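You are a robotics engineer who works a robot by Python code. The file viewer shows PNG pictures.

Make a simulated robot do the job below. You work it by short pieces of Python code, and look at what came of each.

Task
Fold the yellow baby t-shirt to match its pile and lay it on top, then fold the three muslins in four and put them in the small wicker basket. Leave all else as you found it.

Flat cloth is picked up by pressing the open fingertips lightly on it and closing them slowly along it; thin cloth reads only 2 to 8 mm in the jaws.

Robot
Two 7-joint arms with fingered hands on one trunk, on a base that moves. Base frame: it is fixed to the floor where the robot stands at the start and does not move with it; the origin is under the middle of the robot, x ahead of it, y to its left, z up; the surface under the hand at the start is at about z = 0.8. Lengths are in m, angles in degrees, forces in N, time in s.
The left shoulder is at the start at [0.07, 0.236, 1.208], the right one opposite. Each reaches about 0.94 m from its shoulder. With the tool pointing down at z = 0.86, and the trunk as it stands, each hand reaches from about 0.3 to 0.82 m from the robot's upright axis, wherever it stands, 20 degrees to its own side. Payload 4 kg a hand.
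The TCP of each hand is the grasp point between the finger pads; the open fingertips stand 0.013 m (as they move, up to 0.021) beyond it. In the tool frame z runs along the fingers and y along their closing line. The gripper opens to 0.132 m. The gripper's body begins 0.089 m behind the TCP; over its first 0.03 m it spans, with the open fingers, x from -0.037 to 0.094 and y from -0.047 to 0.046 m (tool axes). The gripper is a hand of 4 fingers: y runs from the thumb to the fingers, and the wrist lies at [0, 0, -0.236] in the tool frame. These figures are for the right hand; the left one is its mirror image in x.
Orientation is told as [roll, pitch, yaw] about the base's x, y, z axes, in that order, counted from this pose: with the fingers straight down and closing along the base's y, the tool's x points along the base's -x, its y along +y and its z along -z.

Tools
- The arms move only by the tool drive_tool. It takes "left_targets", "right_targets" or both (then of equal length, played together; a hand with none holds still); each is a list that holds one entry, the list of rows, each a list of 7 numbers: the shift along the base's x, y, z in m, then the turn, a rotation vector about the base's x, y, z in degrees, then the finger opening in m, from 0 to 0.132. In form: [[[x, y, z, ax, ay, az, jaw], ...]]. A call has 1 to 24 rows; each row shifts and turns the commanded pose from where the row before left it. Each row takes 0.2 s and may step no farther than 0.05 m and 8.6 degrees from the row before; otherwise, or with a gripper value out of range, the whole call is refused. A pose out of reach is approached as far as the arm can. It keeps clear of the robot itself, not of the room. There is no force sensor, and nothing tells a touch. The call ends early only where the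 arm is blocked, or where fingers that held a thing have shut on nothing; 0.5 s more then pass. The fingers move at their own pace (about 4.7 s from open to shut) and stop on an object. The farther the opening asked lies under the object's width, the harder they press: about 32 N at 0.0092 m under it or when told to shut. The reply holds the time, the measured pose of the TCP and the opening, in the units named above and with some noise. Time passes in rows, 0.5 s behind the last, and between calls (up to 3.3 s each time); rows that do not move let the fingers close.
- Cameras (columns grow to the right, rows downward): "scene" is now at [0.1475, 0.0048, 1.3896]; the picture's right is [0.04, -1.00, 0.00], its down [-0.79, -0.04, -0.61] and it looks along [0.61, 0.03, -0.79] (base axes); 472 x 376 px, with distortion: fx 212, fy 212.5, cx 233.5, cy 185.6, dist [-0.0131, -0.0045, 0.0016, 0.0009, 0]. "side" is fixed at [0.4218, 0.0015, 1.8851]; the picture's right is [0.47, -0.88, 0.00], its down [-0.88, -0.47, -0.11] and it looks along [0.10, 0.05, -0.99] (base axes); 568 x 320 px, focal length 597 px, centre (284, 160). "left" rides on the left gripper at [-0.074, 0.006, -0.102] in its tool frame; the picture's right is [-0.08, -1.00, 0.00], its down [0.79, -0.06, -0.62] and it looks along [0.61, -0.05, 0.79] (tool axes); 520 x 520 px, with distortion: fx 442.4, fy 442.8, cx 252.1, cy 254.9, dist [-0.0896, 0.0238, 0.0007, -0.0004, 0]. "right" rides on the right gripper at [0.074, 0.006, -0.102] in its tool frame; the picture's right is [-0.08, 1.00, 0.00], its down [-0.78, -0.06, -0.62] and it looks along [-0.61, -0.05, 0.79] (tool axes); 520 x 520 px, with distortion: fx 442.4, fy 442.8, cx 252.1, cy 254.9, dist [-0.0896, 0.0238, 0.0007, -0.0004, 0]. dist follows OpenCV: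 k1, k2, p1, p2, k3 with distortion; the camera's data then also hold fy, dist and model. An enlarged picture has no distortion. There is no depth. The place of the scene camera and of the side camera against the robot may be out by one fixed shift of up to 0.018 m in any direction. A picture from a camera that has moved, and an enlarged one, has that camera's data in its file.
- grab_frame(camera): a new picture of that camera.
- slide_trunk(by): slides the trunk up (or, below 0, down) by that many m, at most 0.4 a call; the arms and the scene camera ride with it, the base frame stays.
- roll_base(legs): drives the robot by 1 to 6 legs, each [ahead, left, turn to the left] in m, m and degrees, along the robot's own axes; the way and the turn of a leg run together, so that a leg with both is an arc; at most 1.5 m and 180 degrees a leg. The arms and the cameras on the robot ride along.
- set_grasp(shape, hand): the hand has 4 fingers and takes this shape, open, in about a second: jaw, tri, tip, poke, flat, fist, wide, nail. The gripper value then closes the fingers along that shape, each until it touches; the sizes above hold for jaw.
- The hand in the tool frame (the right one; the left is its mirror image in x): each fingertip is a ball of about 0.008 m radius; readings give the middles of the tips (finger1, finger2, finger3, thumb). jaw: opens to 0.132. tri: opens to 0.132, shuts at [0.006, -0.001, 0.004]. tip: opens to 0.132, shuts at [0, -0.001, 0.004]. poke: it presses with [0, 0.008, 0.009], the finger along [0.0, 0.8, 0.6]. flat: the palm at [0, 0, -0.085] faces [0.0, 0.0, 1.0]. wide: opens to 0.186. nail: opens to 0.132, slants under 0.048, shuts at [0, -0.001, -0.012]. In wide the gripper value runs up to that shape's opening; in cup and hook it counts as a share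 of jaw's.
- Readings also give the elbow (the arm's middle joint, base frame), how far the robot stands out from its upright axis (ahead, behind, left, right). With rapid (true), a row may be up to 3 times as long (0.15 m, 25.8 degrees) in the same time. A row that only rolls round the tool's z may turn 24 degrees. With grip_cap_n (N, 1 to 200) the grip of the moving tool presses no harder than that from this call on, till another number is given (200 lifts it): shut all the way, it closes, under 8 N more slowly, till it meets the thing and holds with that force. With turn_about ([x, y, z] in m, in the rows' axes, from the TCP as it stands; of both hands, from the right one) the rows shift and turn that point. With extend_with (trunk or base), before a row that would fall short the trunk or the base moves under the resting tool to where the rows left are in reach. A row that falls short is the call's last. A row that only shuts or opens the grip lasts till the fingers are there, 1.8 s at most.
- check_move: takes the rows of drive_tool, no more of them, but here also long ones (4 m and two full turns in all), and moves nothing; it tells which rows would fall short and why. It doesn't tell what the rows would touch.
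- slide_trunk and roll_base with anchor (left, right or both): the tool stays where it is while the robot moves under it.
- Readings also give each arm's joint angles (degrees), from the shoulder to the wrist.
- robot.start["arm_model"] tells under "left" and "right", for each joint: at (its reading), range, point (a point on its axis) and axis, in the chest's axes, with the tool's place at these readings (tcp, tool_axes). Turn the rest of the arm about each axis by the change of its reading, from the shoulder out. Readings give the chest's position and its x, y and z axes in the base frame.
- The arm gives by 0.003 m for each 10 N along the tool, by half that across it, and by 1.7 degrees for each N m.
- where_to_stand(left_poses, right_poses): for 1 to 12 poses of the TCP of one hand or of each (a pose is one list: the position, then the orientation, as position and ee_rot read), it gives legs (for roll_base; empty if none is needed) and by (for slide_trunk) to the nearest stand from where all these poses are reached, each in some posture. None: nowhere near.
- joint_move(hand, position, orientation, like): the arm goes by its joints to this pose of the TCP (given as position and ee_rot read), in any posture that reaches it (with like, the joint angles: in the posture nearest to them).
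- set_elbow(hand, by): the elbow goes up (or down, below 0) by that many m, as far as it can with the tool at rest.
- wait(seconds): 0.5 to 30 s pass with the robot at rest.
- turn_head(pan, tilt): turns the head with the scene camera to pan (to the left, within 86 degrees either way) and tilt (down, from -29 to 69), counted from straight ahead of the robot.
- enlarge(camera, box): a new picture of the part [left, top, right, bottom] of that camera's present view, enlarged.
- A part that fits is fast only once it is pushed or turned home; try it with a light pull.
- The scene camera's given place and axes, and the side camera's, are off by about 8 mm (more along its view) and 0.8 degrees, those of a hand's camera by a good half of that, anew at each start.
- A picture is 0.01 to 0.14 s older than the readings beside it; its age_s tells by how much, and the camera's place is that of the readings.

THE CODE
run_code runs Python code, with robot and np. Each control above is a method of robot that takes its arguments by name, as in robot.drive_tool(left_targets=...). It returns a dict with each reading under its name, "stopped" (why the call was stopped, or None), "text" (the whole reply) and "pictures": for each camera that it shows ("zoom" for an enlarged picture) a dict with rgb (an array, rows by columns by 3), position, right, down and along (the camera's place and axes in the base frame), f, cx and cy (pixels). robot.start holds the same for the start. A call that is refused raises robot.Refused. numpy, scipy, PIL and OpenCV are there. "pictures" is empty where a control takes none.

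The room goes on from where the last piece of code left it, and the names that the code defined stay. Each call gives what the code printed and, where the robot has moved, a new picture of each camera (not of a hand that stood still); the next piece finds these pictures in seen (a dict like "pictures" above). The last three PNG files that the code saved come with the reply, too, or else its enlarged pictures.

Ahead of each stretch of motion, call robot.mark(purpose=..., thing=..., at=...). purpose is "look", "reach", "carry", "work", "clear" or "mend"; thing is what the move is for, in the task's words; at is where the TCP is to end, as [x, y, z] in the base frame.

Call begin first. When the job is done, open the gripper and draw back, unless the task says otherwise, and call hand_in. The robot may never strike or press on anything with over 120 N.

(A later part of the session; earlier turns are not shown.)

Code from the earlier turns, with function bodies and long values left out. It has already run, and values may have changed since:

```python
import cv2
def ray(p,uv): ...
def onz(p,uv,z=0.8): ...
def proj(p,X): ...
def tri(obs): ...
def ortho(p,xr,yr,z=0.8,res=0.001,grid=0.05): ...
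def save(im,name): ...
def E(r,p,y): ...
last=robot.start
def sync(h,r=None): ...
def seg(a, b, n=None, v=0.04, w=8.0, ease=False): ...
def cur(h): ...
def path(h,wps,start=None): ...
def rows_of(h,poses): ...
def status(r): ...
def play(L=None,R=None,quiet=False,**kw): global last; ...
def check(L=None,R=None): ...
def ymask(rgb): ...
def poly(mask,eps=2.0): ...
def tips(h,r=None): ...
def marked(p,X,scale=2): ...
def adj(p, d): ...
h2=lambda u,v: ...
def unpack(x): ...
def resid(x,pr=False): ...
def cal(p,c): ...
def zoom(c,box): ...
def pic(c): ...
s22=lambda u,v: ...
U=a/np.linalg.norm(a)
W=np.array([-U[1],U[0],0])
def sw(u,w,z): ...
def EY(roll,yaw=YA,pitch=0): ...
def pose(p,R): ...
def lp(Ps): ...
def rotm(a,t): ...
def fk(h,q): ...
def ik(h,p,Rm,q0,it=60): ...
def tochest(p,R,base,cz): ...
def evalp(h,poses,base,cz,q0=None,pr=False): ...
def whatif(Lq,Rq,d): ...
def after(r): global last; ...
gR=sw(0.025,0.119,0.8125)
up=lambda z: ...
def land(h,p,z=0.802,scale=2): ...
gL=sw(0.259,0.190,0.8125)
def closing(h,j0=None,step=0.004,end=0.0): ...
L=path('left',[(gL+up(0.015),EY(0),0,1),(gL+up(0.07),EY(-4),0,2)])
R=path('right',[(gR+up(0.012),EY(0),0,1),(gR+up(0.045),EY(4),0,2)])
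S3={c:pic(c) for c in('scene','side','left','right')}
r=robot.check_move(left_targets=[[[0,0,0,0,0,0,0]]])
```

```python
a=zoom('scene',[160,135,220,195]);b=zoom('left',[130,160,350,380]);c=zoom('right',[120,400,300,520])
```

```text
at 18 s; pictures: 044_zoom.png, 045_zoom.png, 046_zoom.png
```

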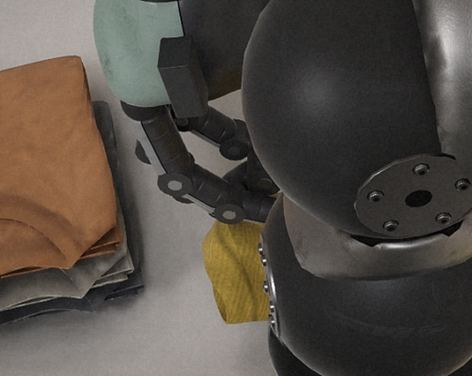

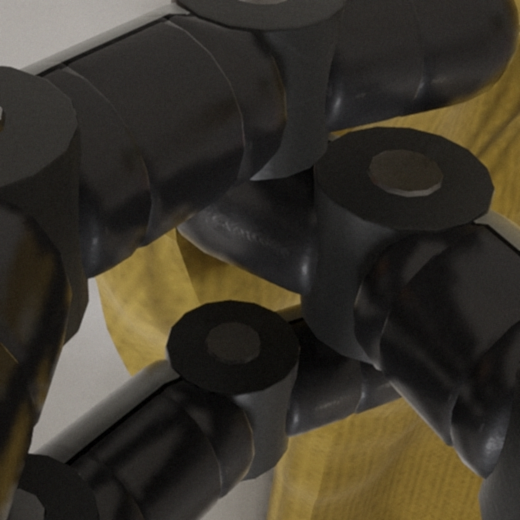

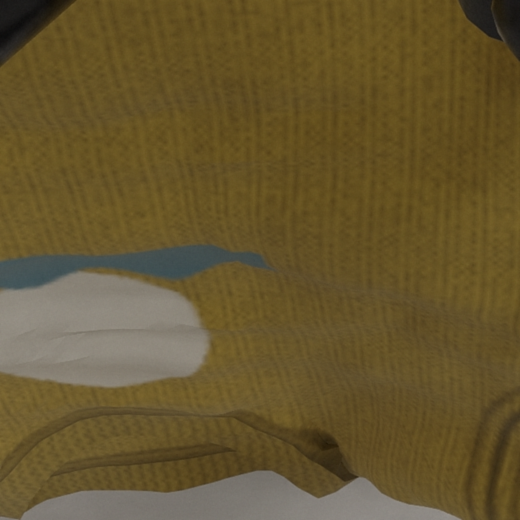

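```python
HL2=onz(S3['right'],(383,112),0.803);e2=onz(S3['right'],(380,200),0.803);h2_=onz(S3['right'],(5,124),0.803)
print(HL2,e2,h2_)
gR=HL2+0.026*U-0.036*W;gR[2]=0.8125
print(gR)
robot.mark(purpose='mend',thing='yellow baby t-shirt',at=list(map(float,gR)))
R=path('right',[(gR+up(0.022),EY(0),0.045,8),(gR+up(0.005),EY(0),0.045,2),(gR,EY(0),0.045,2)])
r=play(R=R)
print(r['right_fingertips'])
```

```text
[0.4411 0.2084 0.803 ] [0.4784 0.2159 0.803 ] [0.4484 0.0727 0.803 ]
[0.4715 0.1761 0.8125]
left pos [0.686, 0.254, 0.881] rot [-4.1, 0.0, 7.6] w 0.0 err [ 0.     -0.0013  0.0005] tipz [0.8771 0.8613 0.8776 0.872 ]
right pos [0.4699, 0.1762, 0.8136] rot [-0.1, -0.3, 7.6] w 0.0445 err [-0.0016  0.0001  0.0011] tipz [0.8008 0.8008 0.8014 0.8028]
t 20.8 stopped None base [0.0739, 0.0792, 0.1] chest [0.0832, 0.0814, 1.2083]
[[0.0223, 0.0302, 0.0046], [0.0001, 0.0295, 0.0047], [-0.0231, 0.0303, 0.0043], [0.0002, -0.0327, 0.0029]]
at 21 s; pictures: scene, right, side
```

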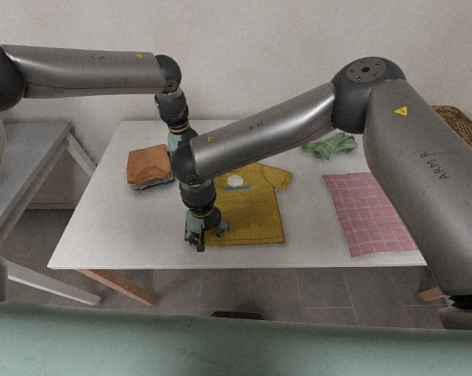

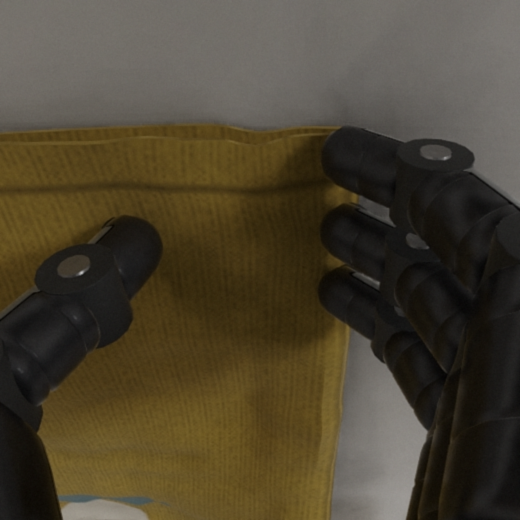

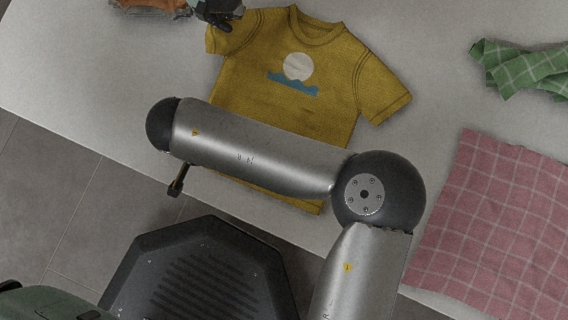

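```python
p,R_,j=cur('right')
R=[(p,R_,jj) for jj in np.arange(0.041,0.0125,-0.004)]
r=play(R=R,grip_cap_n=10)
print(r['right_fingertips'])
a=zoom('right',[150,100,400,350]);b=zoom('left',[220,370,400,520])
```

```text
left pos [0.6861, 0.2542, 0.8809] rot [-4.1, 0.0, 7.6] w 0.0 err [ 0.0001 -0.0011  0.0004] tipz [0.877  0.8612 0.8775 0.8719]
right pos [0.47, 0.1762, 0.8133] rot [-0.1, -0.3, 7.6] w 0.0126 err [-0.0015  0.0001  0.0008] tipz [0.8019 0.8011 0.802  0.8051]
t 23.1 stopped None base [0.0739, 0.0792, 0.1] chest [0.0832, 0.0815, 1.2082]
[[0.0229, 0.0095, 0.0033], [0.0003, 0.0122, 0.0042], [-0.0229, 0.0096, 0.0034], [0.0005, -0.0085, 0.0002]]
at 23 s; pictures: scene, right, side, 050_zoom.png, 051_zoom.png
```

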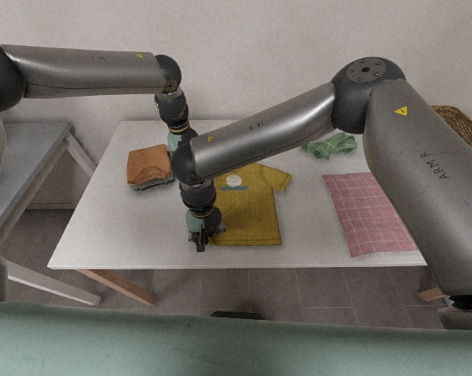

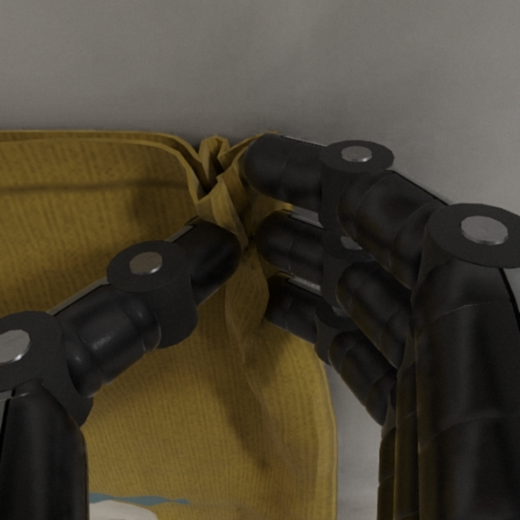

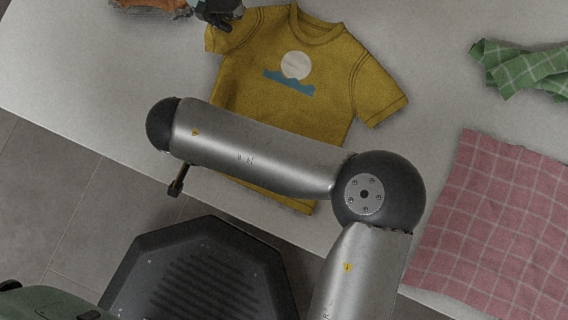

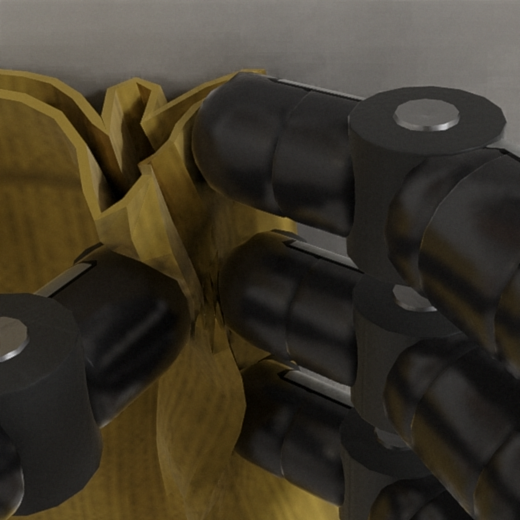

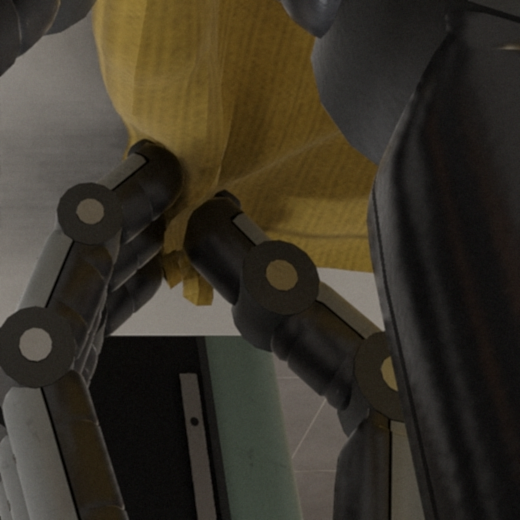

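```python
p,R_,j=cur('right')
r=play(R=[(p+up(0.0015),R_,0),(p+up(0.0015),R_,0),(p+up(0.0015),R_,0)]+path('right',[(p+up(0.035),EY(3),0,2)]))
print(r['right_fingertips'])
b=zoom('left',[220,370,400,520])
```

```text
left pos [0.6862, 0.2542, 0.8808] rot [-4.1, 0.0, 7.6] w 0.0 err [ 0.0002 -0.0011  0.0003] tipz [0.8769 0.8611 0.8774 0.873 ]
right pos [0.4692, 0.176, 0.8488] rot [3.2, 0.0, 7.5] w 0.0054 err [-0.0023 -0.0001  0.0013] tipz [0.8381 0.8367 0.8381 0.8397]
t 24.6 stopped None base [0.0739, 0.0792, 0.1] chest [0.0831, 0.0812, 1.2079]
[[0.0229, 0.0059, 0.003], [0.0006, 0.0104, 0.0047], [-0.0229, 0.0057, 0.003], [0.0001, -0.0072, 0.0007]]
at 25 s; pictures: scene, right, side, 054_zoom.png
```

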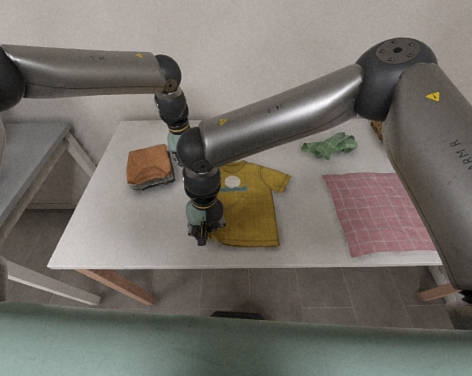

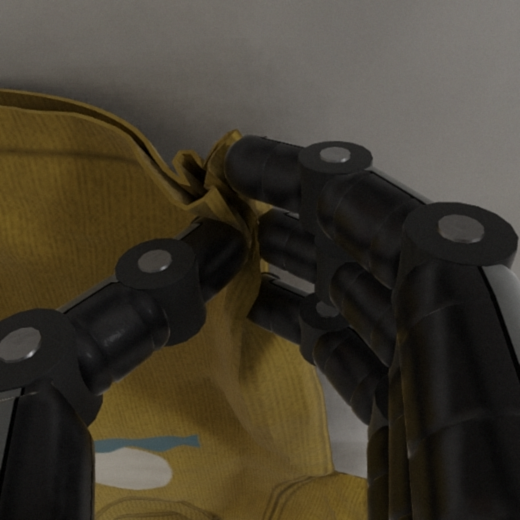

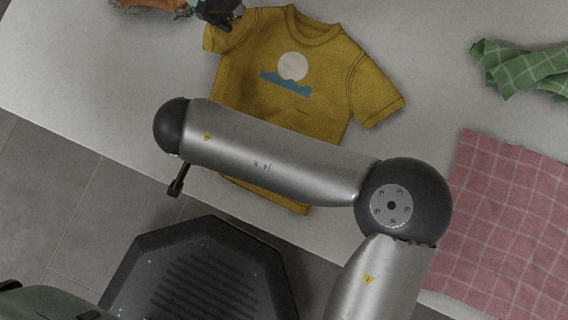

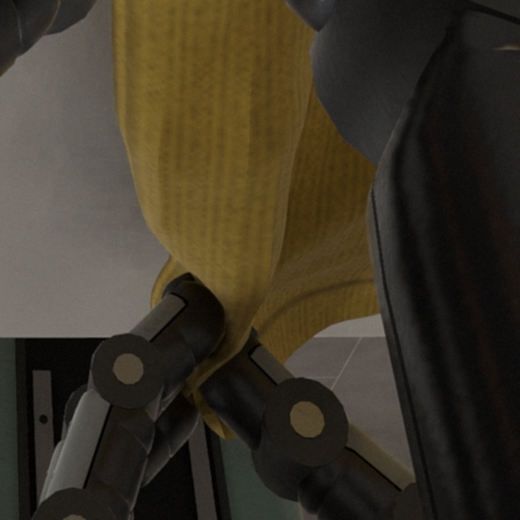

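```python
a=zoom('scene',[155,135,215,195]);b=zoom('side',[185,0,280,60]);c=pic('left')
save(c['rgb'],'c.png');save(marked(a,tips('left')),'a.png');save(marked(b,tips('left')),'b.png')
print(last['left_fingertips'])
```

```text
[[-0.0225, -0.0144, -0.0031], [-0.0006, 0.0191, 0.0104], [0.0224, -0.0157, -0.0035], [0.0005, 0.0056, -0.0006]]
at 25 s; pictures: c.png, a.png, b.png
```

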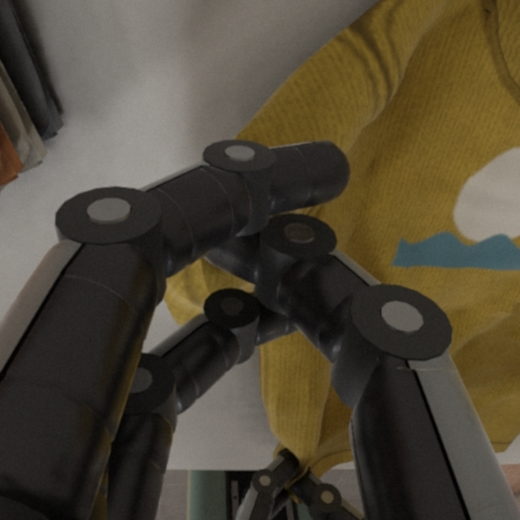

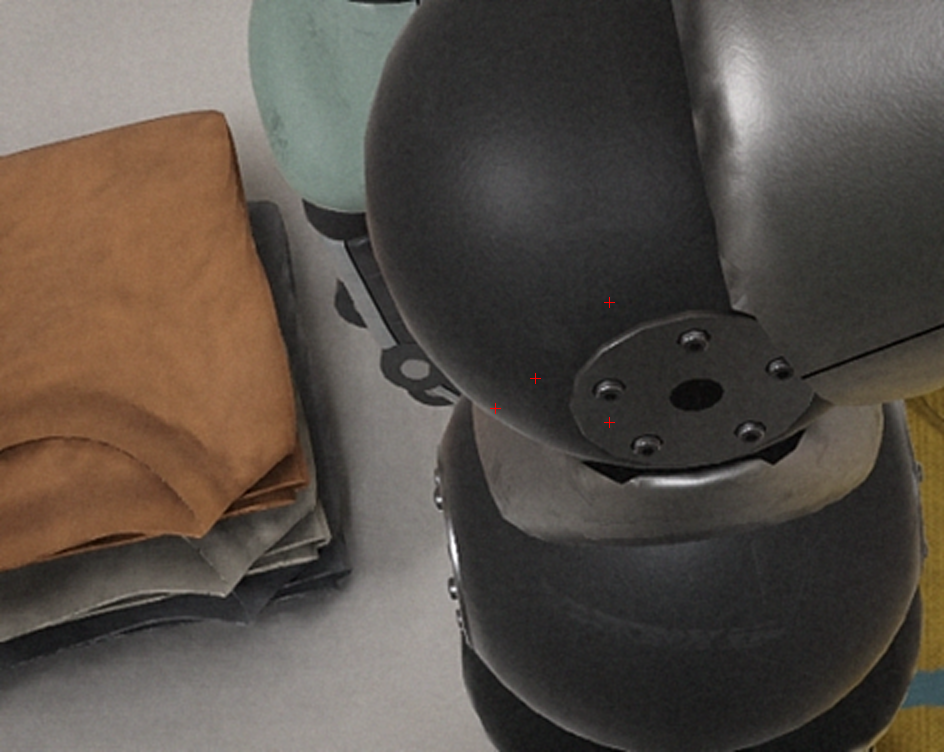

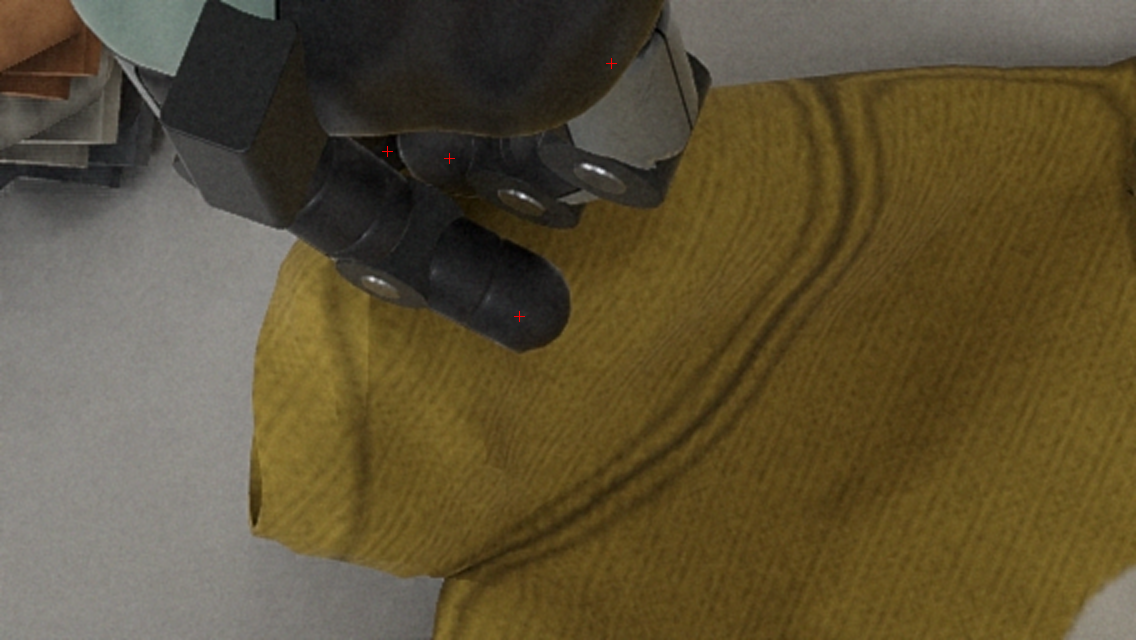

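```python
robot.mark(purpose='work',thing='yellow baby t-shirt',at=list(map(float,sw(0.259,0.2,1.23))))
L=path('left',[(sw(0.259,0.197,1.04),EY(-15),0,6)])
R=path('right',[(sw(0.032,0.18,0.945),EY(18),0,6)])
r=play(L=L,R=R)
print(r['left_fingertips'],r['right_fingertips'])
```

```text
left pos [0.6849, 0.261, 1.0402] rot [-15.0, 0.2, 7.6] w 0.0 err [-0.0002 -0.0012  0.0002] tipz [1.0388 1.0172 1.0397 1.0305]
right pos [0.4601, 0.2161, 0.9452] rot [18.1, 0.0, 7.4] w 0.002 err [-0.0021  0.0002  0.0002] tipz [0.9348 0.935  0.9354 0.9333]
t 27.1 stopped None base [0.0739, 0.0793, 0.1] chest [0.0831, 0.0815, 1.2079]
[[-0.0225, -0.0144, -0.0031], [-0.0006, 0.0191, 0.0104], [0.0224, -0.0157, -0.0035], [0.0003, 0.007, -0.0001]] [[0.0231, 0.0039, 0.0038], [0.0002, 0.0107, 0.0058], [-0.0228, 0.0024, 0.0027], [-0.0001, -0.0064, 0.002]]
at 27 s; pictures: scene, right, left, side
```

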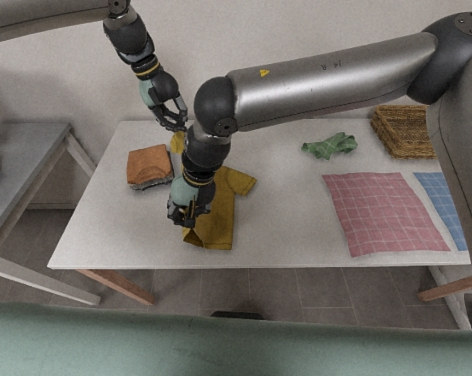

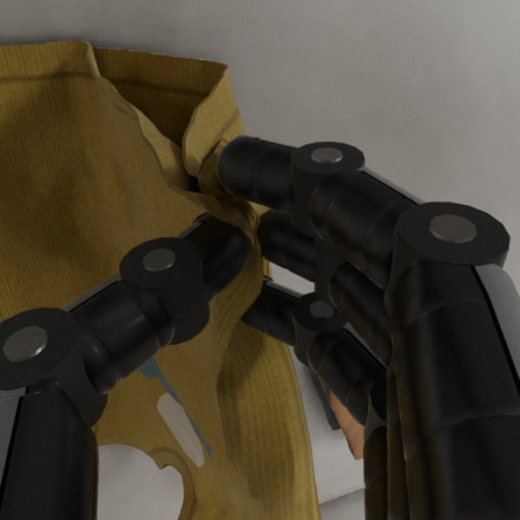

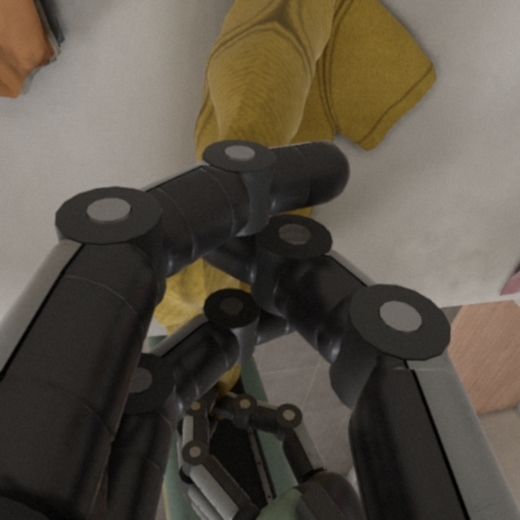

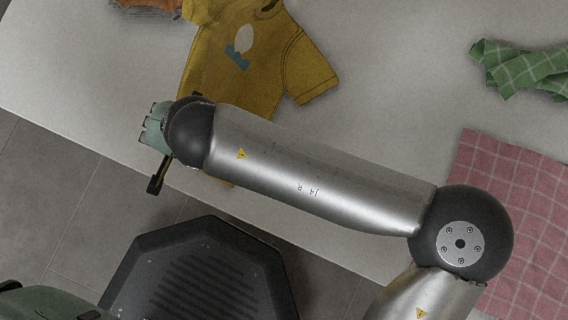

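```python
L=path('left',[(sw(0.259,0.21,1.21),EY(-28),0,5),(sw(0.259,0.205,1.24),EY(-30),0,2),(sw(0.259,0.15,1.20),EY(-30),0,3),(sw(0.259,-0.165,0.91),EY(-30),0,13)])
R=path('right',[(sw(0.030,0.205,1.11),EY(36),0,5),(sw(0.030,0.205,1.14),EY(40),0,2),(sw(0.030,0.15,1.10),EY(36),0,3),(sw(0.030,-0.122,0.835),EY(3),0,13)])
r=check(L=L,R=R)
if 'every row' in r['text']:
    robot.mark(purpose='work',thing='yellow baby t-shirt',at=list(map(float,L[-1][0])))
    r=play(L=L,R=R)
    print(r['left_fingertips'],r['right_fingertips'])
```

```text
every row is in reach
left fingertips at the last pose, as now bent (base frame): [[0.756, -0.105, 0.92], [0.73, -0.086, 0.891], [0.71, -0.111, 0.92], [0.731, -0.091, 0.907]]
right fingertips at the last pose, as now bent (base frame): [[0.474, -0.082, 0.833], [0.496, -0.072, 0.83], [0.52, -0.078, 0.833], [0.498, -0.09, 0.833]]
left pos [0.7325, -0.0973, 0.9106] rot [-29.8, 0.0, 7.5] w 0.0 err [ 0.0005 -0.0005  0.0006] tipz [0.9124 0.8841 0.9134 0.8984]
right pos [0.4974, -0.0846, 0.8353] rot [3.0, -0.3, 7.4] w 0.0024 err [-0.0019 -0.0008  0.0003] tipz [0.8236 0.8221 0.8248 0.8257]
t 33.0 stopped None base [0.0739, 0.0792, 0.1] chest [0.0834, 0.079, 1.2076]
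[[-0.0225, -0.0144, -0.0031], [-0.0006, 0.0191, 0.0104], [0.0224, -0.0157, -0.0035], [-0.0004, 0.0083, 0.0001]] [[0.0231, 0.0039, 0.0038], [0.0002, 0.0107, 0.0058], [-0.0228, 0.0024, 0.0027], [0.0001, -0.0071, 0.0012]]
at 33 s; pictures: scene, right, left, side
```

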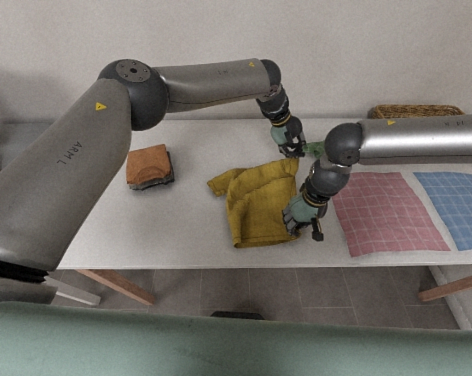

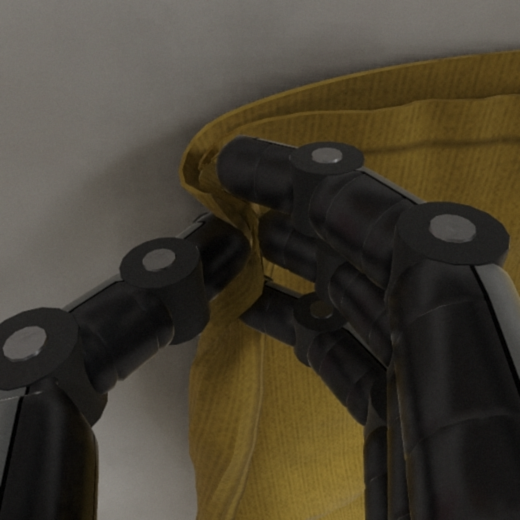

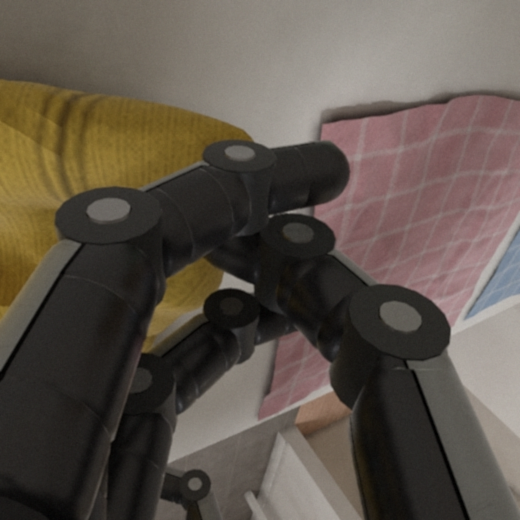

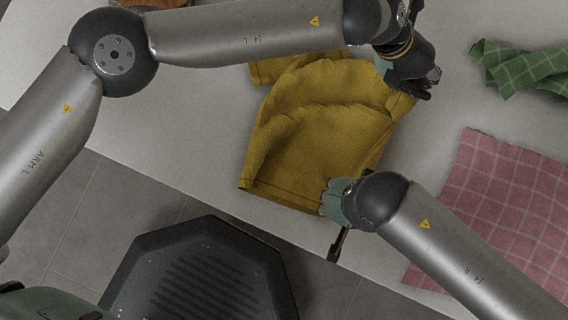

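```python
a=zoom('scene',[195,135,335,255]);b=zoom('side',[200,25,450,235])
save(cv2.resize(a['rgb'],None,fx=2,fy=2,interpolation=cv2.INTER_CUBIC),'a.png')
save(ortho(b,(0.38,0.88),(-0.2,0.3),z=0.805,res=0.0006),'b.png')
save(ortho(a,(0.38,0.88),(-0.2,0.3),z=0.805,res=0.0006),'c.png')
```

```text
at 33 s; pictures: a.png, b.png, c.png
```

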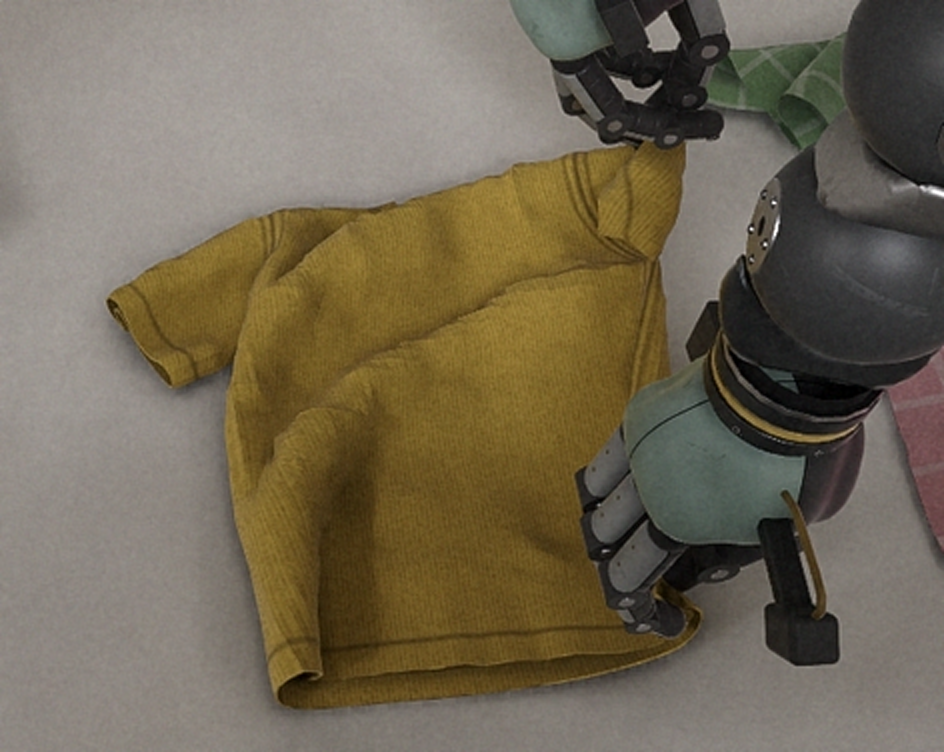

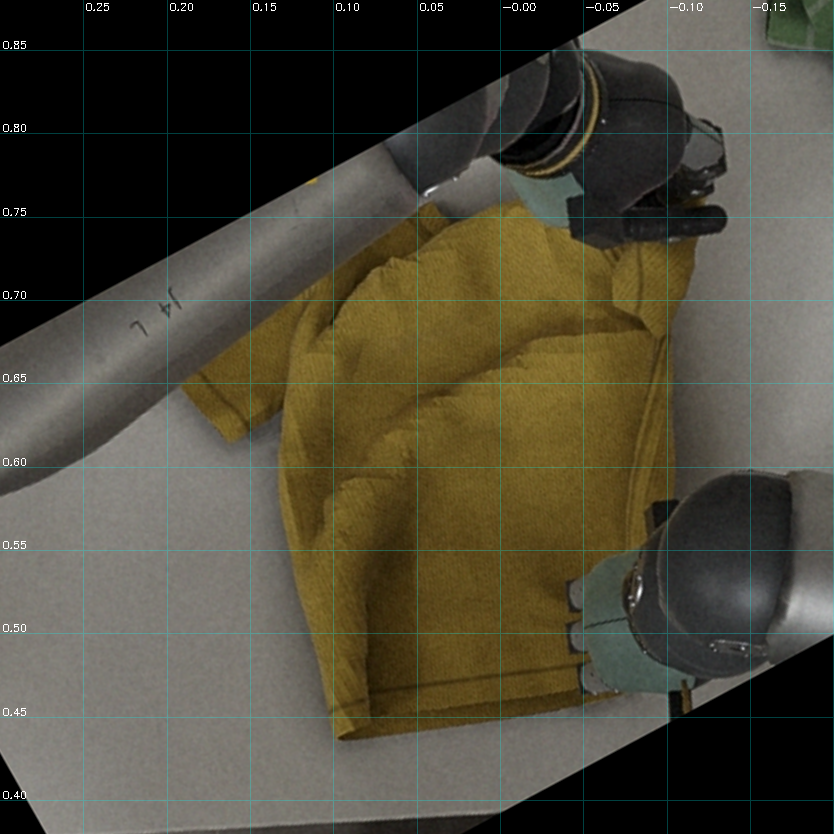

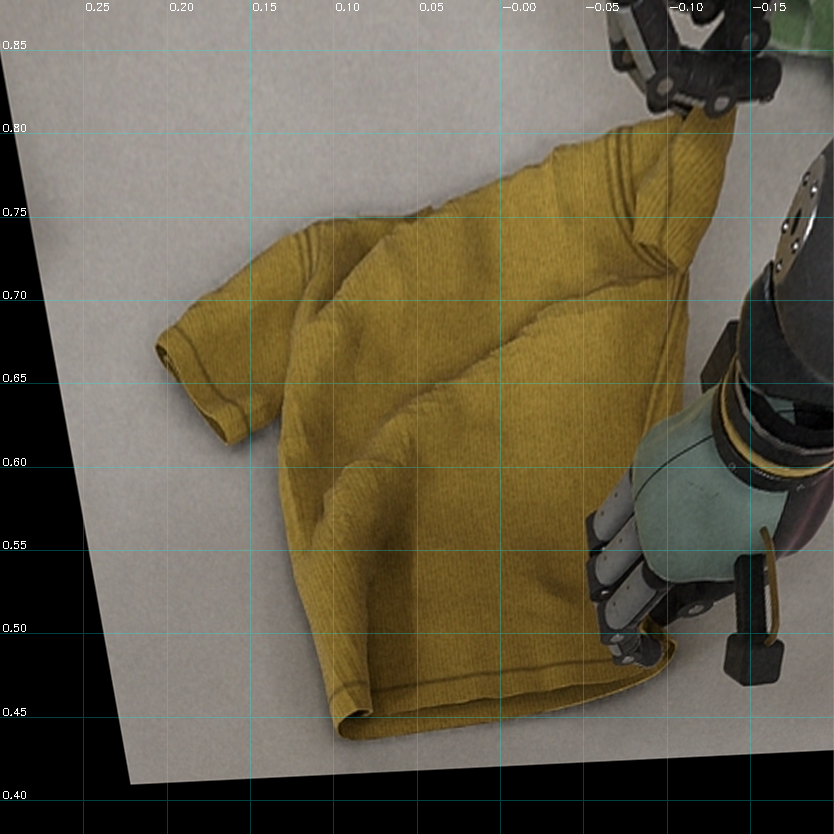

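```python
pL=sw(0.262,-0.215,0.828);pR=sw(0.028,-0.150,0.824)
L=path('left',[(pL,EY(-25),0,4),(pL,EY(-25),0.04,1),(pL+up(0.004),EY(-25),0.04,4),(pL+up(0.09)+0.05*W,EY(-15,25),0.04,4)])
R=path('right',[(pR,EY(0),0,4),(pR,EY(0),0.04,1),(pR+up(0.004),EY(0),0.04,4),(pR+up(0.09)-0.03*W,EY(0,25),0.04,4)])
r=check(L=L,R=R)
if 'every row' in r['text']:
    robot.mark(purpose='mend',thing='yellow baby t-shirt',at=list(map(float,pL)))
    r=play(L=L,R=R,grip_cap_n=10)
    print(r['left_fingertips'],r['right_fingertips'])
```

```text
left hand would fall short: row 4 (row 4: joint 2, 3 at its end (1 is at the shoulder); short by 0.013 m and 1.0 degrees; another posture of the arm reaches the last pose; with extend_with the robot looks for a place from which the rows are in reach)
left fingertips at the last pose, as now bent (base frame): [[0.761, -0.098, 0.925], [0.728, -0.083, 0.903], [0.72, -0.119, 0.925], [0.732, -0.091, 0.916]]
right fingertips at the last pose, as now bent (base frame): [[0.48, -0.147, 0.911], [0.498, -0.131, 0.908], [0.522, -0.129, 0.911], [0.506, -0.148, 0.913]]
at 33 s; pictures: scene, side
```

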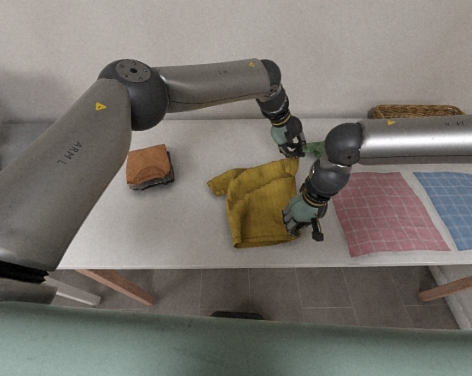

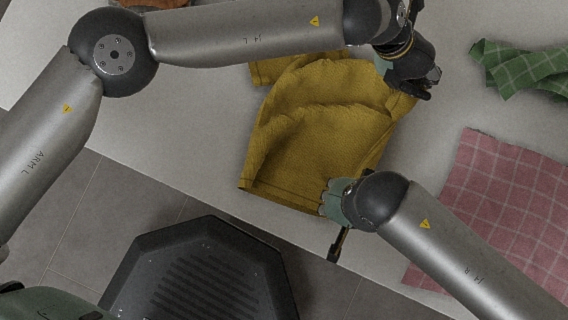

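```python
pL=sw(0.260,-0.215,0.838);pR=sw(0.028,-0.150,0.824)
eL=EY(-35,pitch=-6)
L=path('left',[(pL,eL,0,4),(pL,eL,0.04,1),(pL+up(0.004),eL,0.04,4),(pL+up(0.10)+0.15*W,EY(-10,30),0.04,5)])
R=path('right',[(pR,EY(0),0,4),(pR,EY(0),0.04,1),(pR+up(0.004),EY(0),0.04,4),(pR+up(0.10)-0.04*W,EY(0,30),0.04,5)])
r=check(L=L,R=R)
if 'every row' in r['text']:
    robot.mark(purpose='mend',thing='yellow baby t-shirt',at=list(map(float,pL)))
    r=play(L=L,R=R,grip_cap_n=10)
    print(r['left_fingertips'],r['right_fingertips'])
```

```text
every row is in reach
left fingertips at the last pose, as now bent (base frame): [[0.746, 0.002, 0.944], [0.711, 0.016, 0.924], [0.707, -0.022, 0.944], [0.716, 0.008, 0.937]]
right fingertips at the last pose, as now bent (base frame): [[0.482, -0.159, 0.921], [0.498, -0.142, 0.918], [0.522, -0.137, 0.921], [0.507, -0.157, 0.923]]
left pos [0.7199, 0.001, 0.9388] rot [-10.2, 0.0, 30.0] w 0.0377 err [-0.0001 -0.0015  0.0008] tipz [0.9202 0.9208 0.9206 0.9316]
right pos [0.5036, -0.1521, 0.9242] rot [-0.1, -0.2, 30.0] w 0.0401 err [-0.0025 -0.0006  0.0002] tipz [0.9116 0.9116 0.9105 0.912 ]
t 37.3 stopped None base [0.0739, 0.0792, 0.1] chest [0.0826, 0.0787, 1.2088]
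[[-0.0235, 0.0272, 0.0059], [0.0003, 0.028, 0.0051], [0.023, 0.0279, 0.0053], [-0.0002, -0.0287, 0.0044]] [[0.0226, 0.028, 0.0045], [0.0005, 0.028, 0.0045], [-0.0228, 0.0282, 0.0057], [0.0002, -0.0301, 0.0043]]
at 37 s; pictures: scene, right, left, side
```

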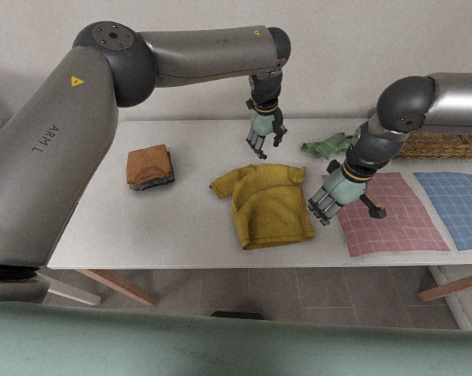

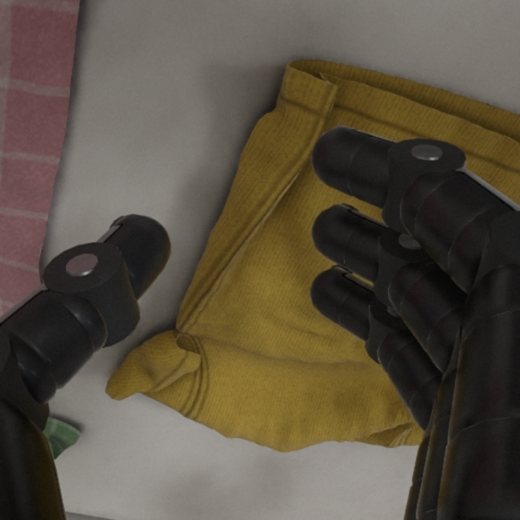

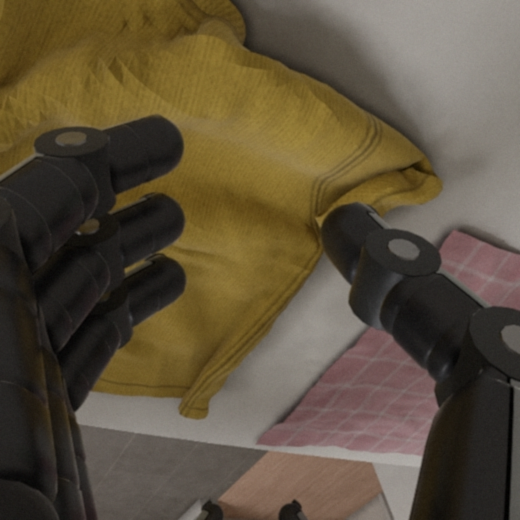

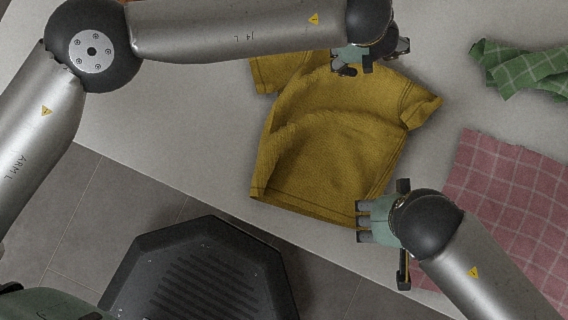

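```python
S4={c:cal(seen[c],c) for c in seen}
a=zoom('scene',[200,150,325,255]);b=zoom('side',[235,30,455,235])
save(cv2.resize(a['rgb'],None,fx=2,fy=2,interpolation=cv2.INTER_CUBIC),'a.png')
X=(0.40,0.86);Y=(-0.22,0.24)
save(np.hstack([ortho(b,X,Y,z=0.808,res=0.0007),ortho(a,X,Y,z=0.808,res=0.0007)]),'b.png')
save(np.hstack([ortho(S4['left'],X,Y,z=0.808,res=0.0007),ortho(S4['right'],X,Y,z=0.808,res=0.0007)]),'c.png')
```

```text
at 37 s; pictures: a.png, b.png, c.png
```

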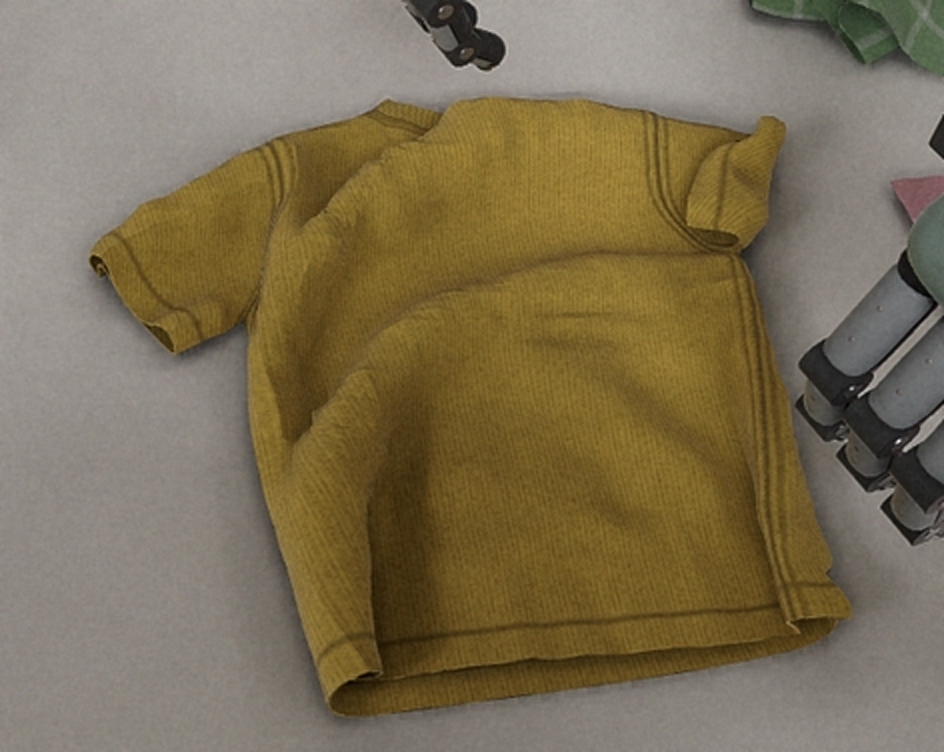

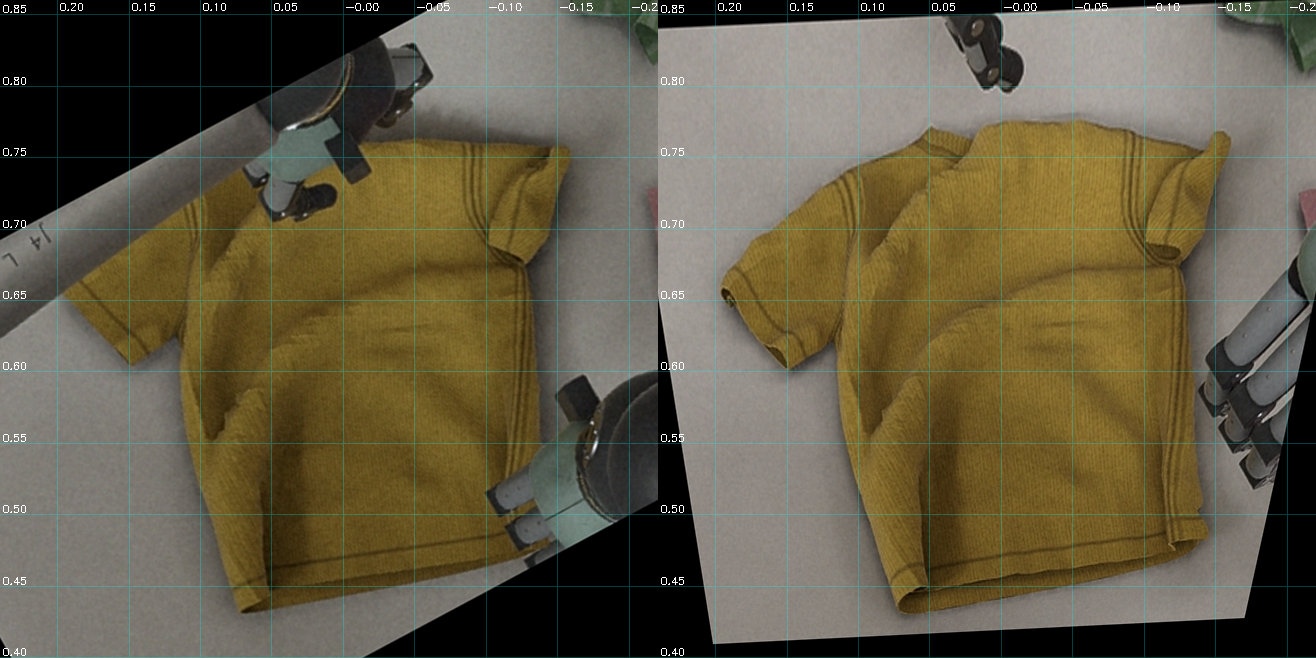

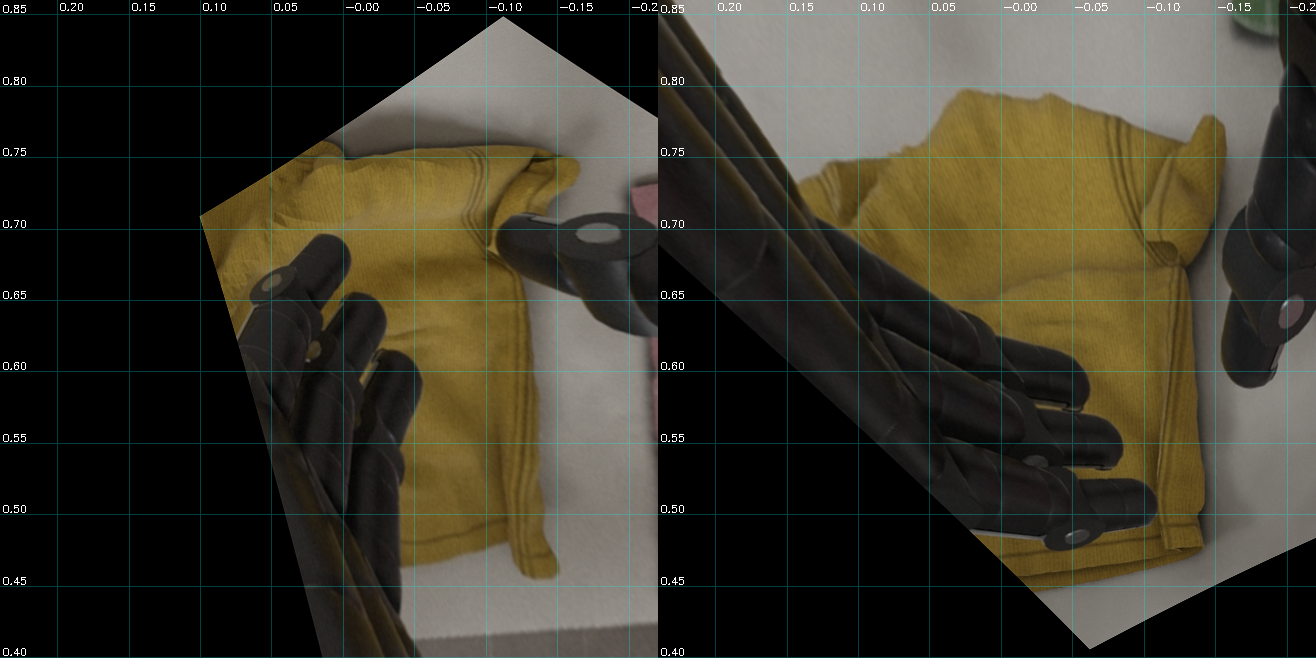

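```python
a=zoom('scene',[226,210,276,255]);b=zoom('scene',[280,205,330,250]);c=zoom('side',[235,125,330,215])
```

```text
at 37 s; pictures: 073_zoom.png, 074_zoom.png, 075_zoom.png
```

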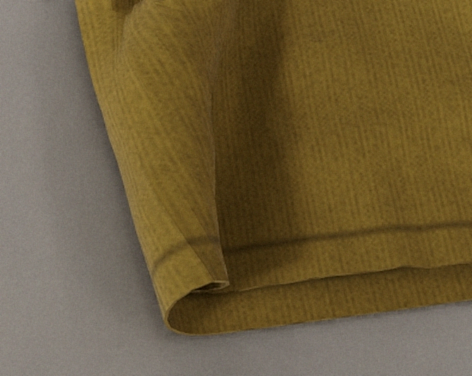

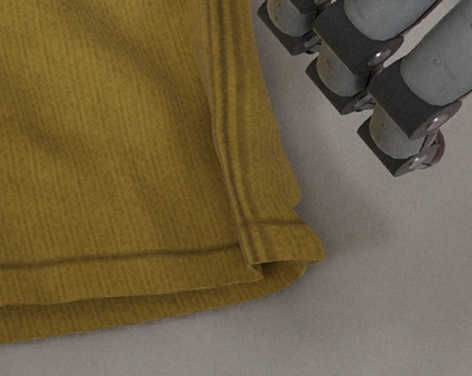

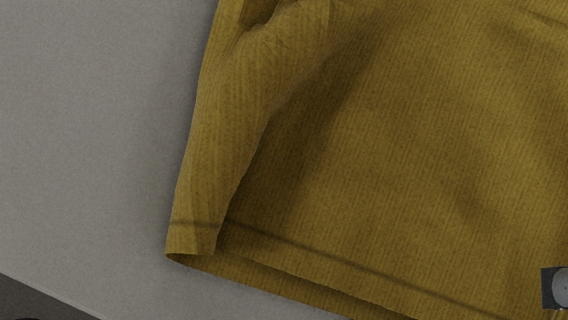

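```python
cL=np.array([0.463,0.071,0.8135]);cR=np.array([0.503,-0.122,0.8135])
robot.mark(purpose='mend',thing='yellow baby t-shirt',at=list(map(float,cL)))
for h in('left','right'):
    r=robot.set_grasp(shape='tip',hand=h);last=r
    print(r[h+'_fingertips'],r[h+'_grip_width'])
sync('left');sync('right')
L=path('left',[(cL+up(0.07)+[0.03,0,0],EY(0,97),0.04,13),(cL+up(0.035),EY(0,100),0.04,3)])
R=path('right',[(cR+up(0.07),EY(0,88),0.04,13),(cR+up(0.035),EY(0,92),0.04,3)])
r=check(L=L,R=R)
if 'every row' in r['text']:
    r=play(L=L,R=R,grip_cap_n=10)
    print(r['left_fingertips'],r['right_fingertips'])
```

```text
[[-0.0226, 0.0934, -0.0046], [-0.001, 0.0733, 0.0064], [0.0231, 0.0961, -0.0055], [-0.0002, -0.0734, 0.0046]] 0.1316
[[0.0232, 0.0945, -0.0058], [-0.0004, 0.0731, 0.0051], [-0.0241, 0.0983, -0.0091], [0.0004, -0.0726, 0.0046]] 0.1312
every row is in reach
left fingertips at the last pose, as now bent (base frame): [[0.364, 0.078, 0.855], [0.389, 0.059, 0.843], [0.365, 0.031, 0.861], [0.537, 0.086, 0.844]]
right fingertips at the last pose, as now bent (base frame): [[0.408, -0.147, 0.855], [0.43, -0.124, 0.844], [0.404, -0.102, 0.858], [0.576, -0.119, 0.845]]
left pos [0.4619, 0.0713, 0.8491] rot [0.2, -0.3, 100.2] w 0.0401 err [-0.0011  0.0003  0.0006] tipz [0.8523 0.8363 0.853  0.8387]
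right pos [0.5023, -0.1218, 0.8491] rot [0.1, 0.0, 91.9] w 0.0422 err [-0.0007  0.0002  0.0006] tipz [0.8534 0.8361 0.8526 0.8381]
t 43.3 stopped None base [0.0739, 0.0792, 0.1] chest [0.0824, 0.0789, 1.207]
[[-0.0227, 0.0998, -0.0107], [-0.0001, 0.0269, 0.0049], [0.0225, 0.1029, -0.0117], [-0.0007, -0.0298, 0.0023]] [[0.0222, 0.1037, -0.0121], [0.0003, 0.0281, 0.005], [-0.0231, 0.1006, -0.0113], [0.0008, -0.0302, 0.0029]]
at 43 s; pictures: scene, right, left, side
```

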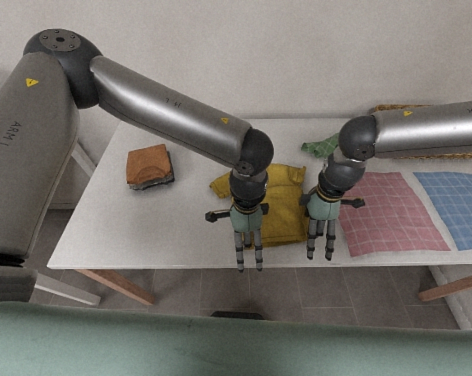

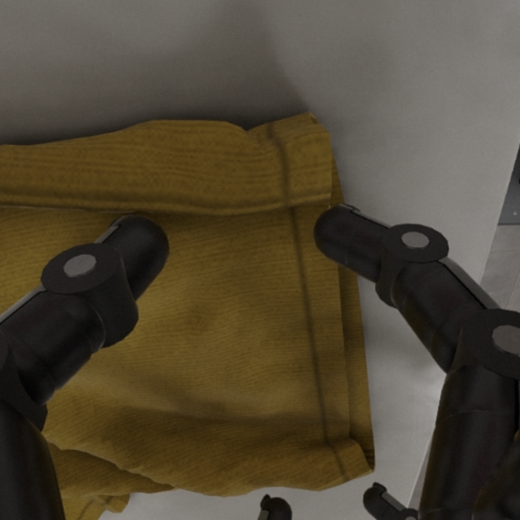

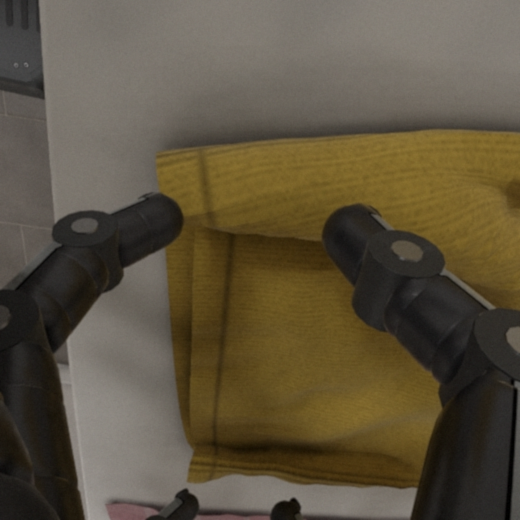

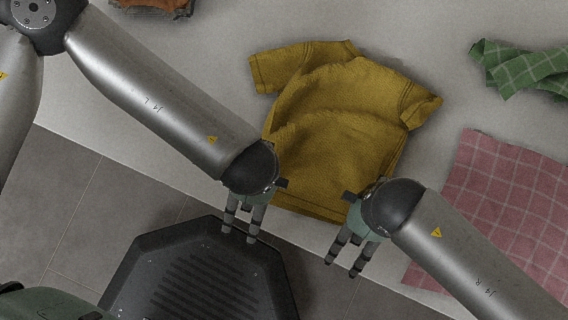

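```python
S5={c:cal(seen[c],c) for c in seen}
print('R seam end',tri([(S5['right'],(333,198)),(b,(246,288))]))
print('R outer',tri([(S5['right'],(311,113)),(b,(324,258))]))
print('L crease',tri([(S5['right'],(358,444)),(a,(229,285))]))
print('L outer',tri([(S5['left'],(157,154)),(S5['right'],(374,469))]))
print('R seam 2',onz(S5['right'],(140,213),0.812),'L crease2',onz(S5['left'],(320,240),0.822),'L outer2',onz(S5['left'],(330,134),0.812))
def land(h,p,z=0.802,scale=1.5,idx=(1,3)):
    T=tips(h)[list(idx)].copy();T[:,2]=z
    return marked(p,T,scale)
save(np.hstack([land('left',S5['left'],0.818),land('right',S5['right'],0.812)]),'a.png')
```

```text
R seam end (array([ 0.469 , -0.1137,  0.8128]), [0.00041779048710232166, 0.00041779048710228355])
R outer (array([ 0.4797, -0.1441,  0.8131]), [0.0017579104728631283, 0.0017579104728632062])
L crease (array([0.4438, 0.0509, 0.8184]), [0.00038123705599447103, 0.000381237055994517])
L outer (array([0.4301, 0.0784, 0.8208]), [0.0005220863221639246, 0.000522086322163769])
R seam 2 [ 0.5402 -0.11    0.812 ] L crease2 [0.4896 0.0609 0.822 ] L outer2 [0.482  0.0952 0.812 ]
at 43 s; pictures: a.png
```

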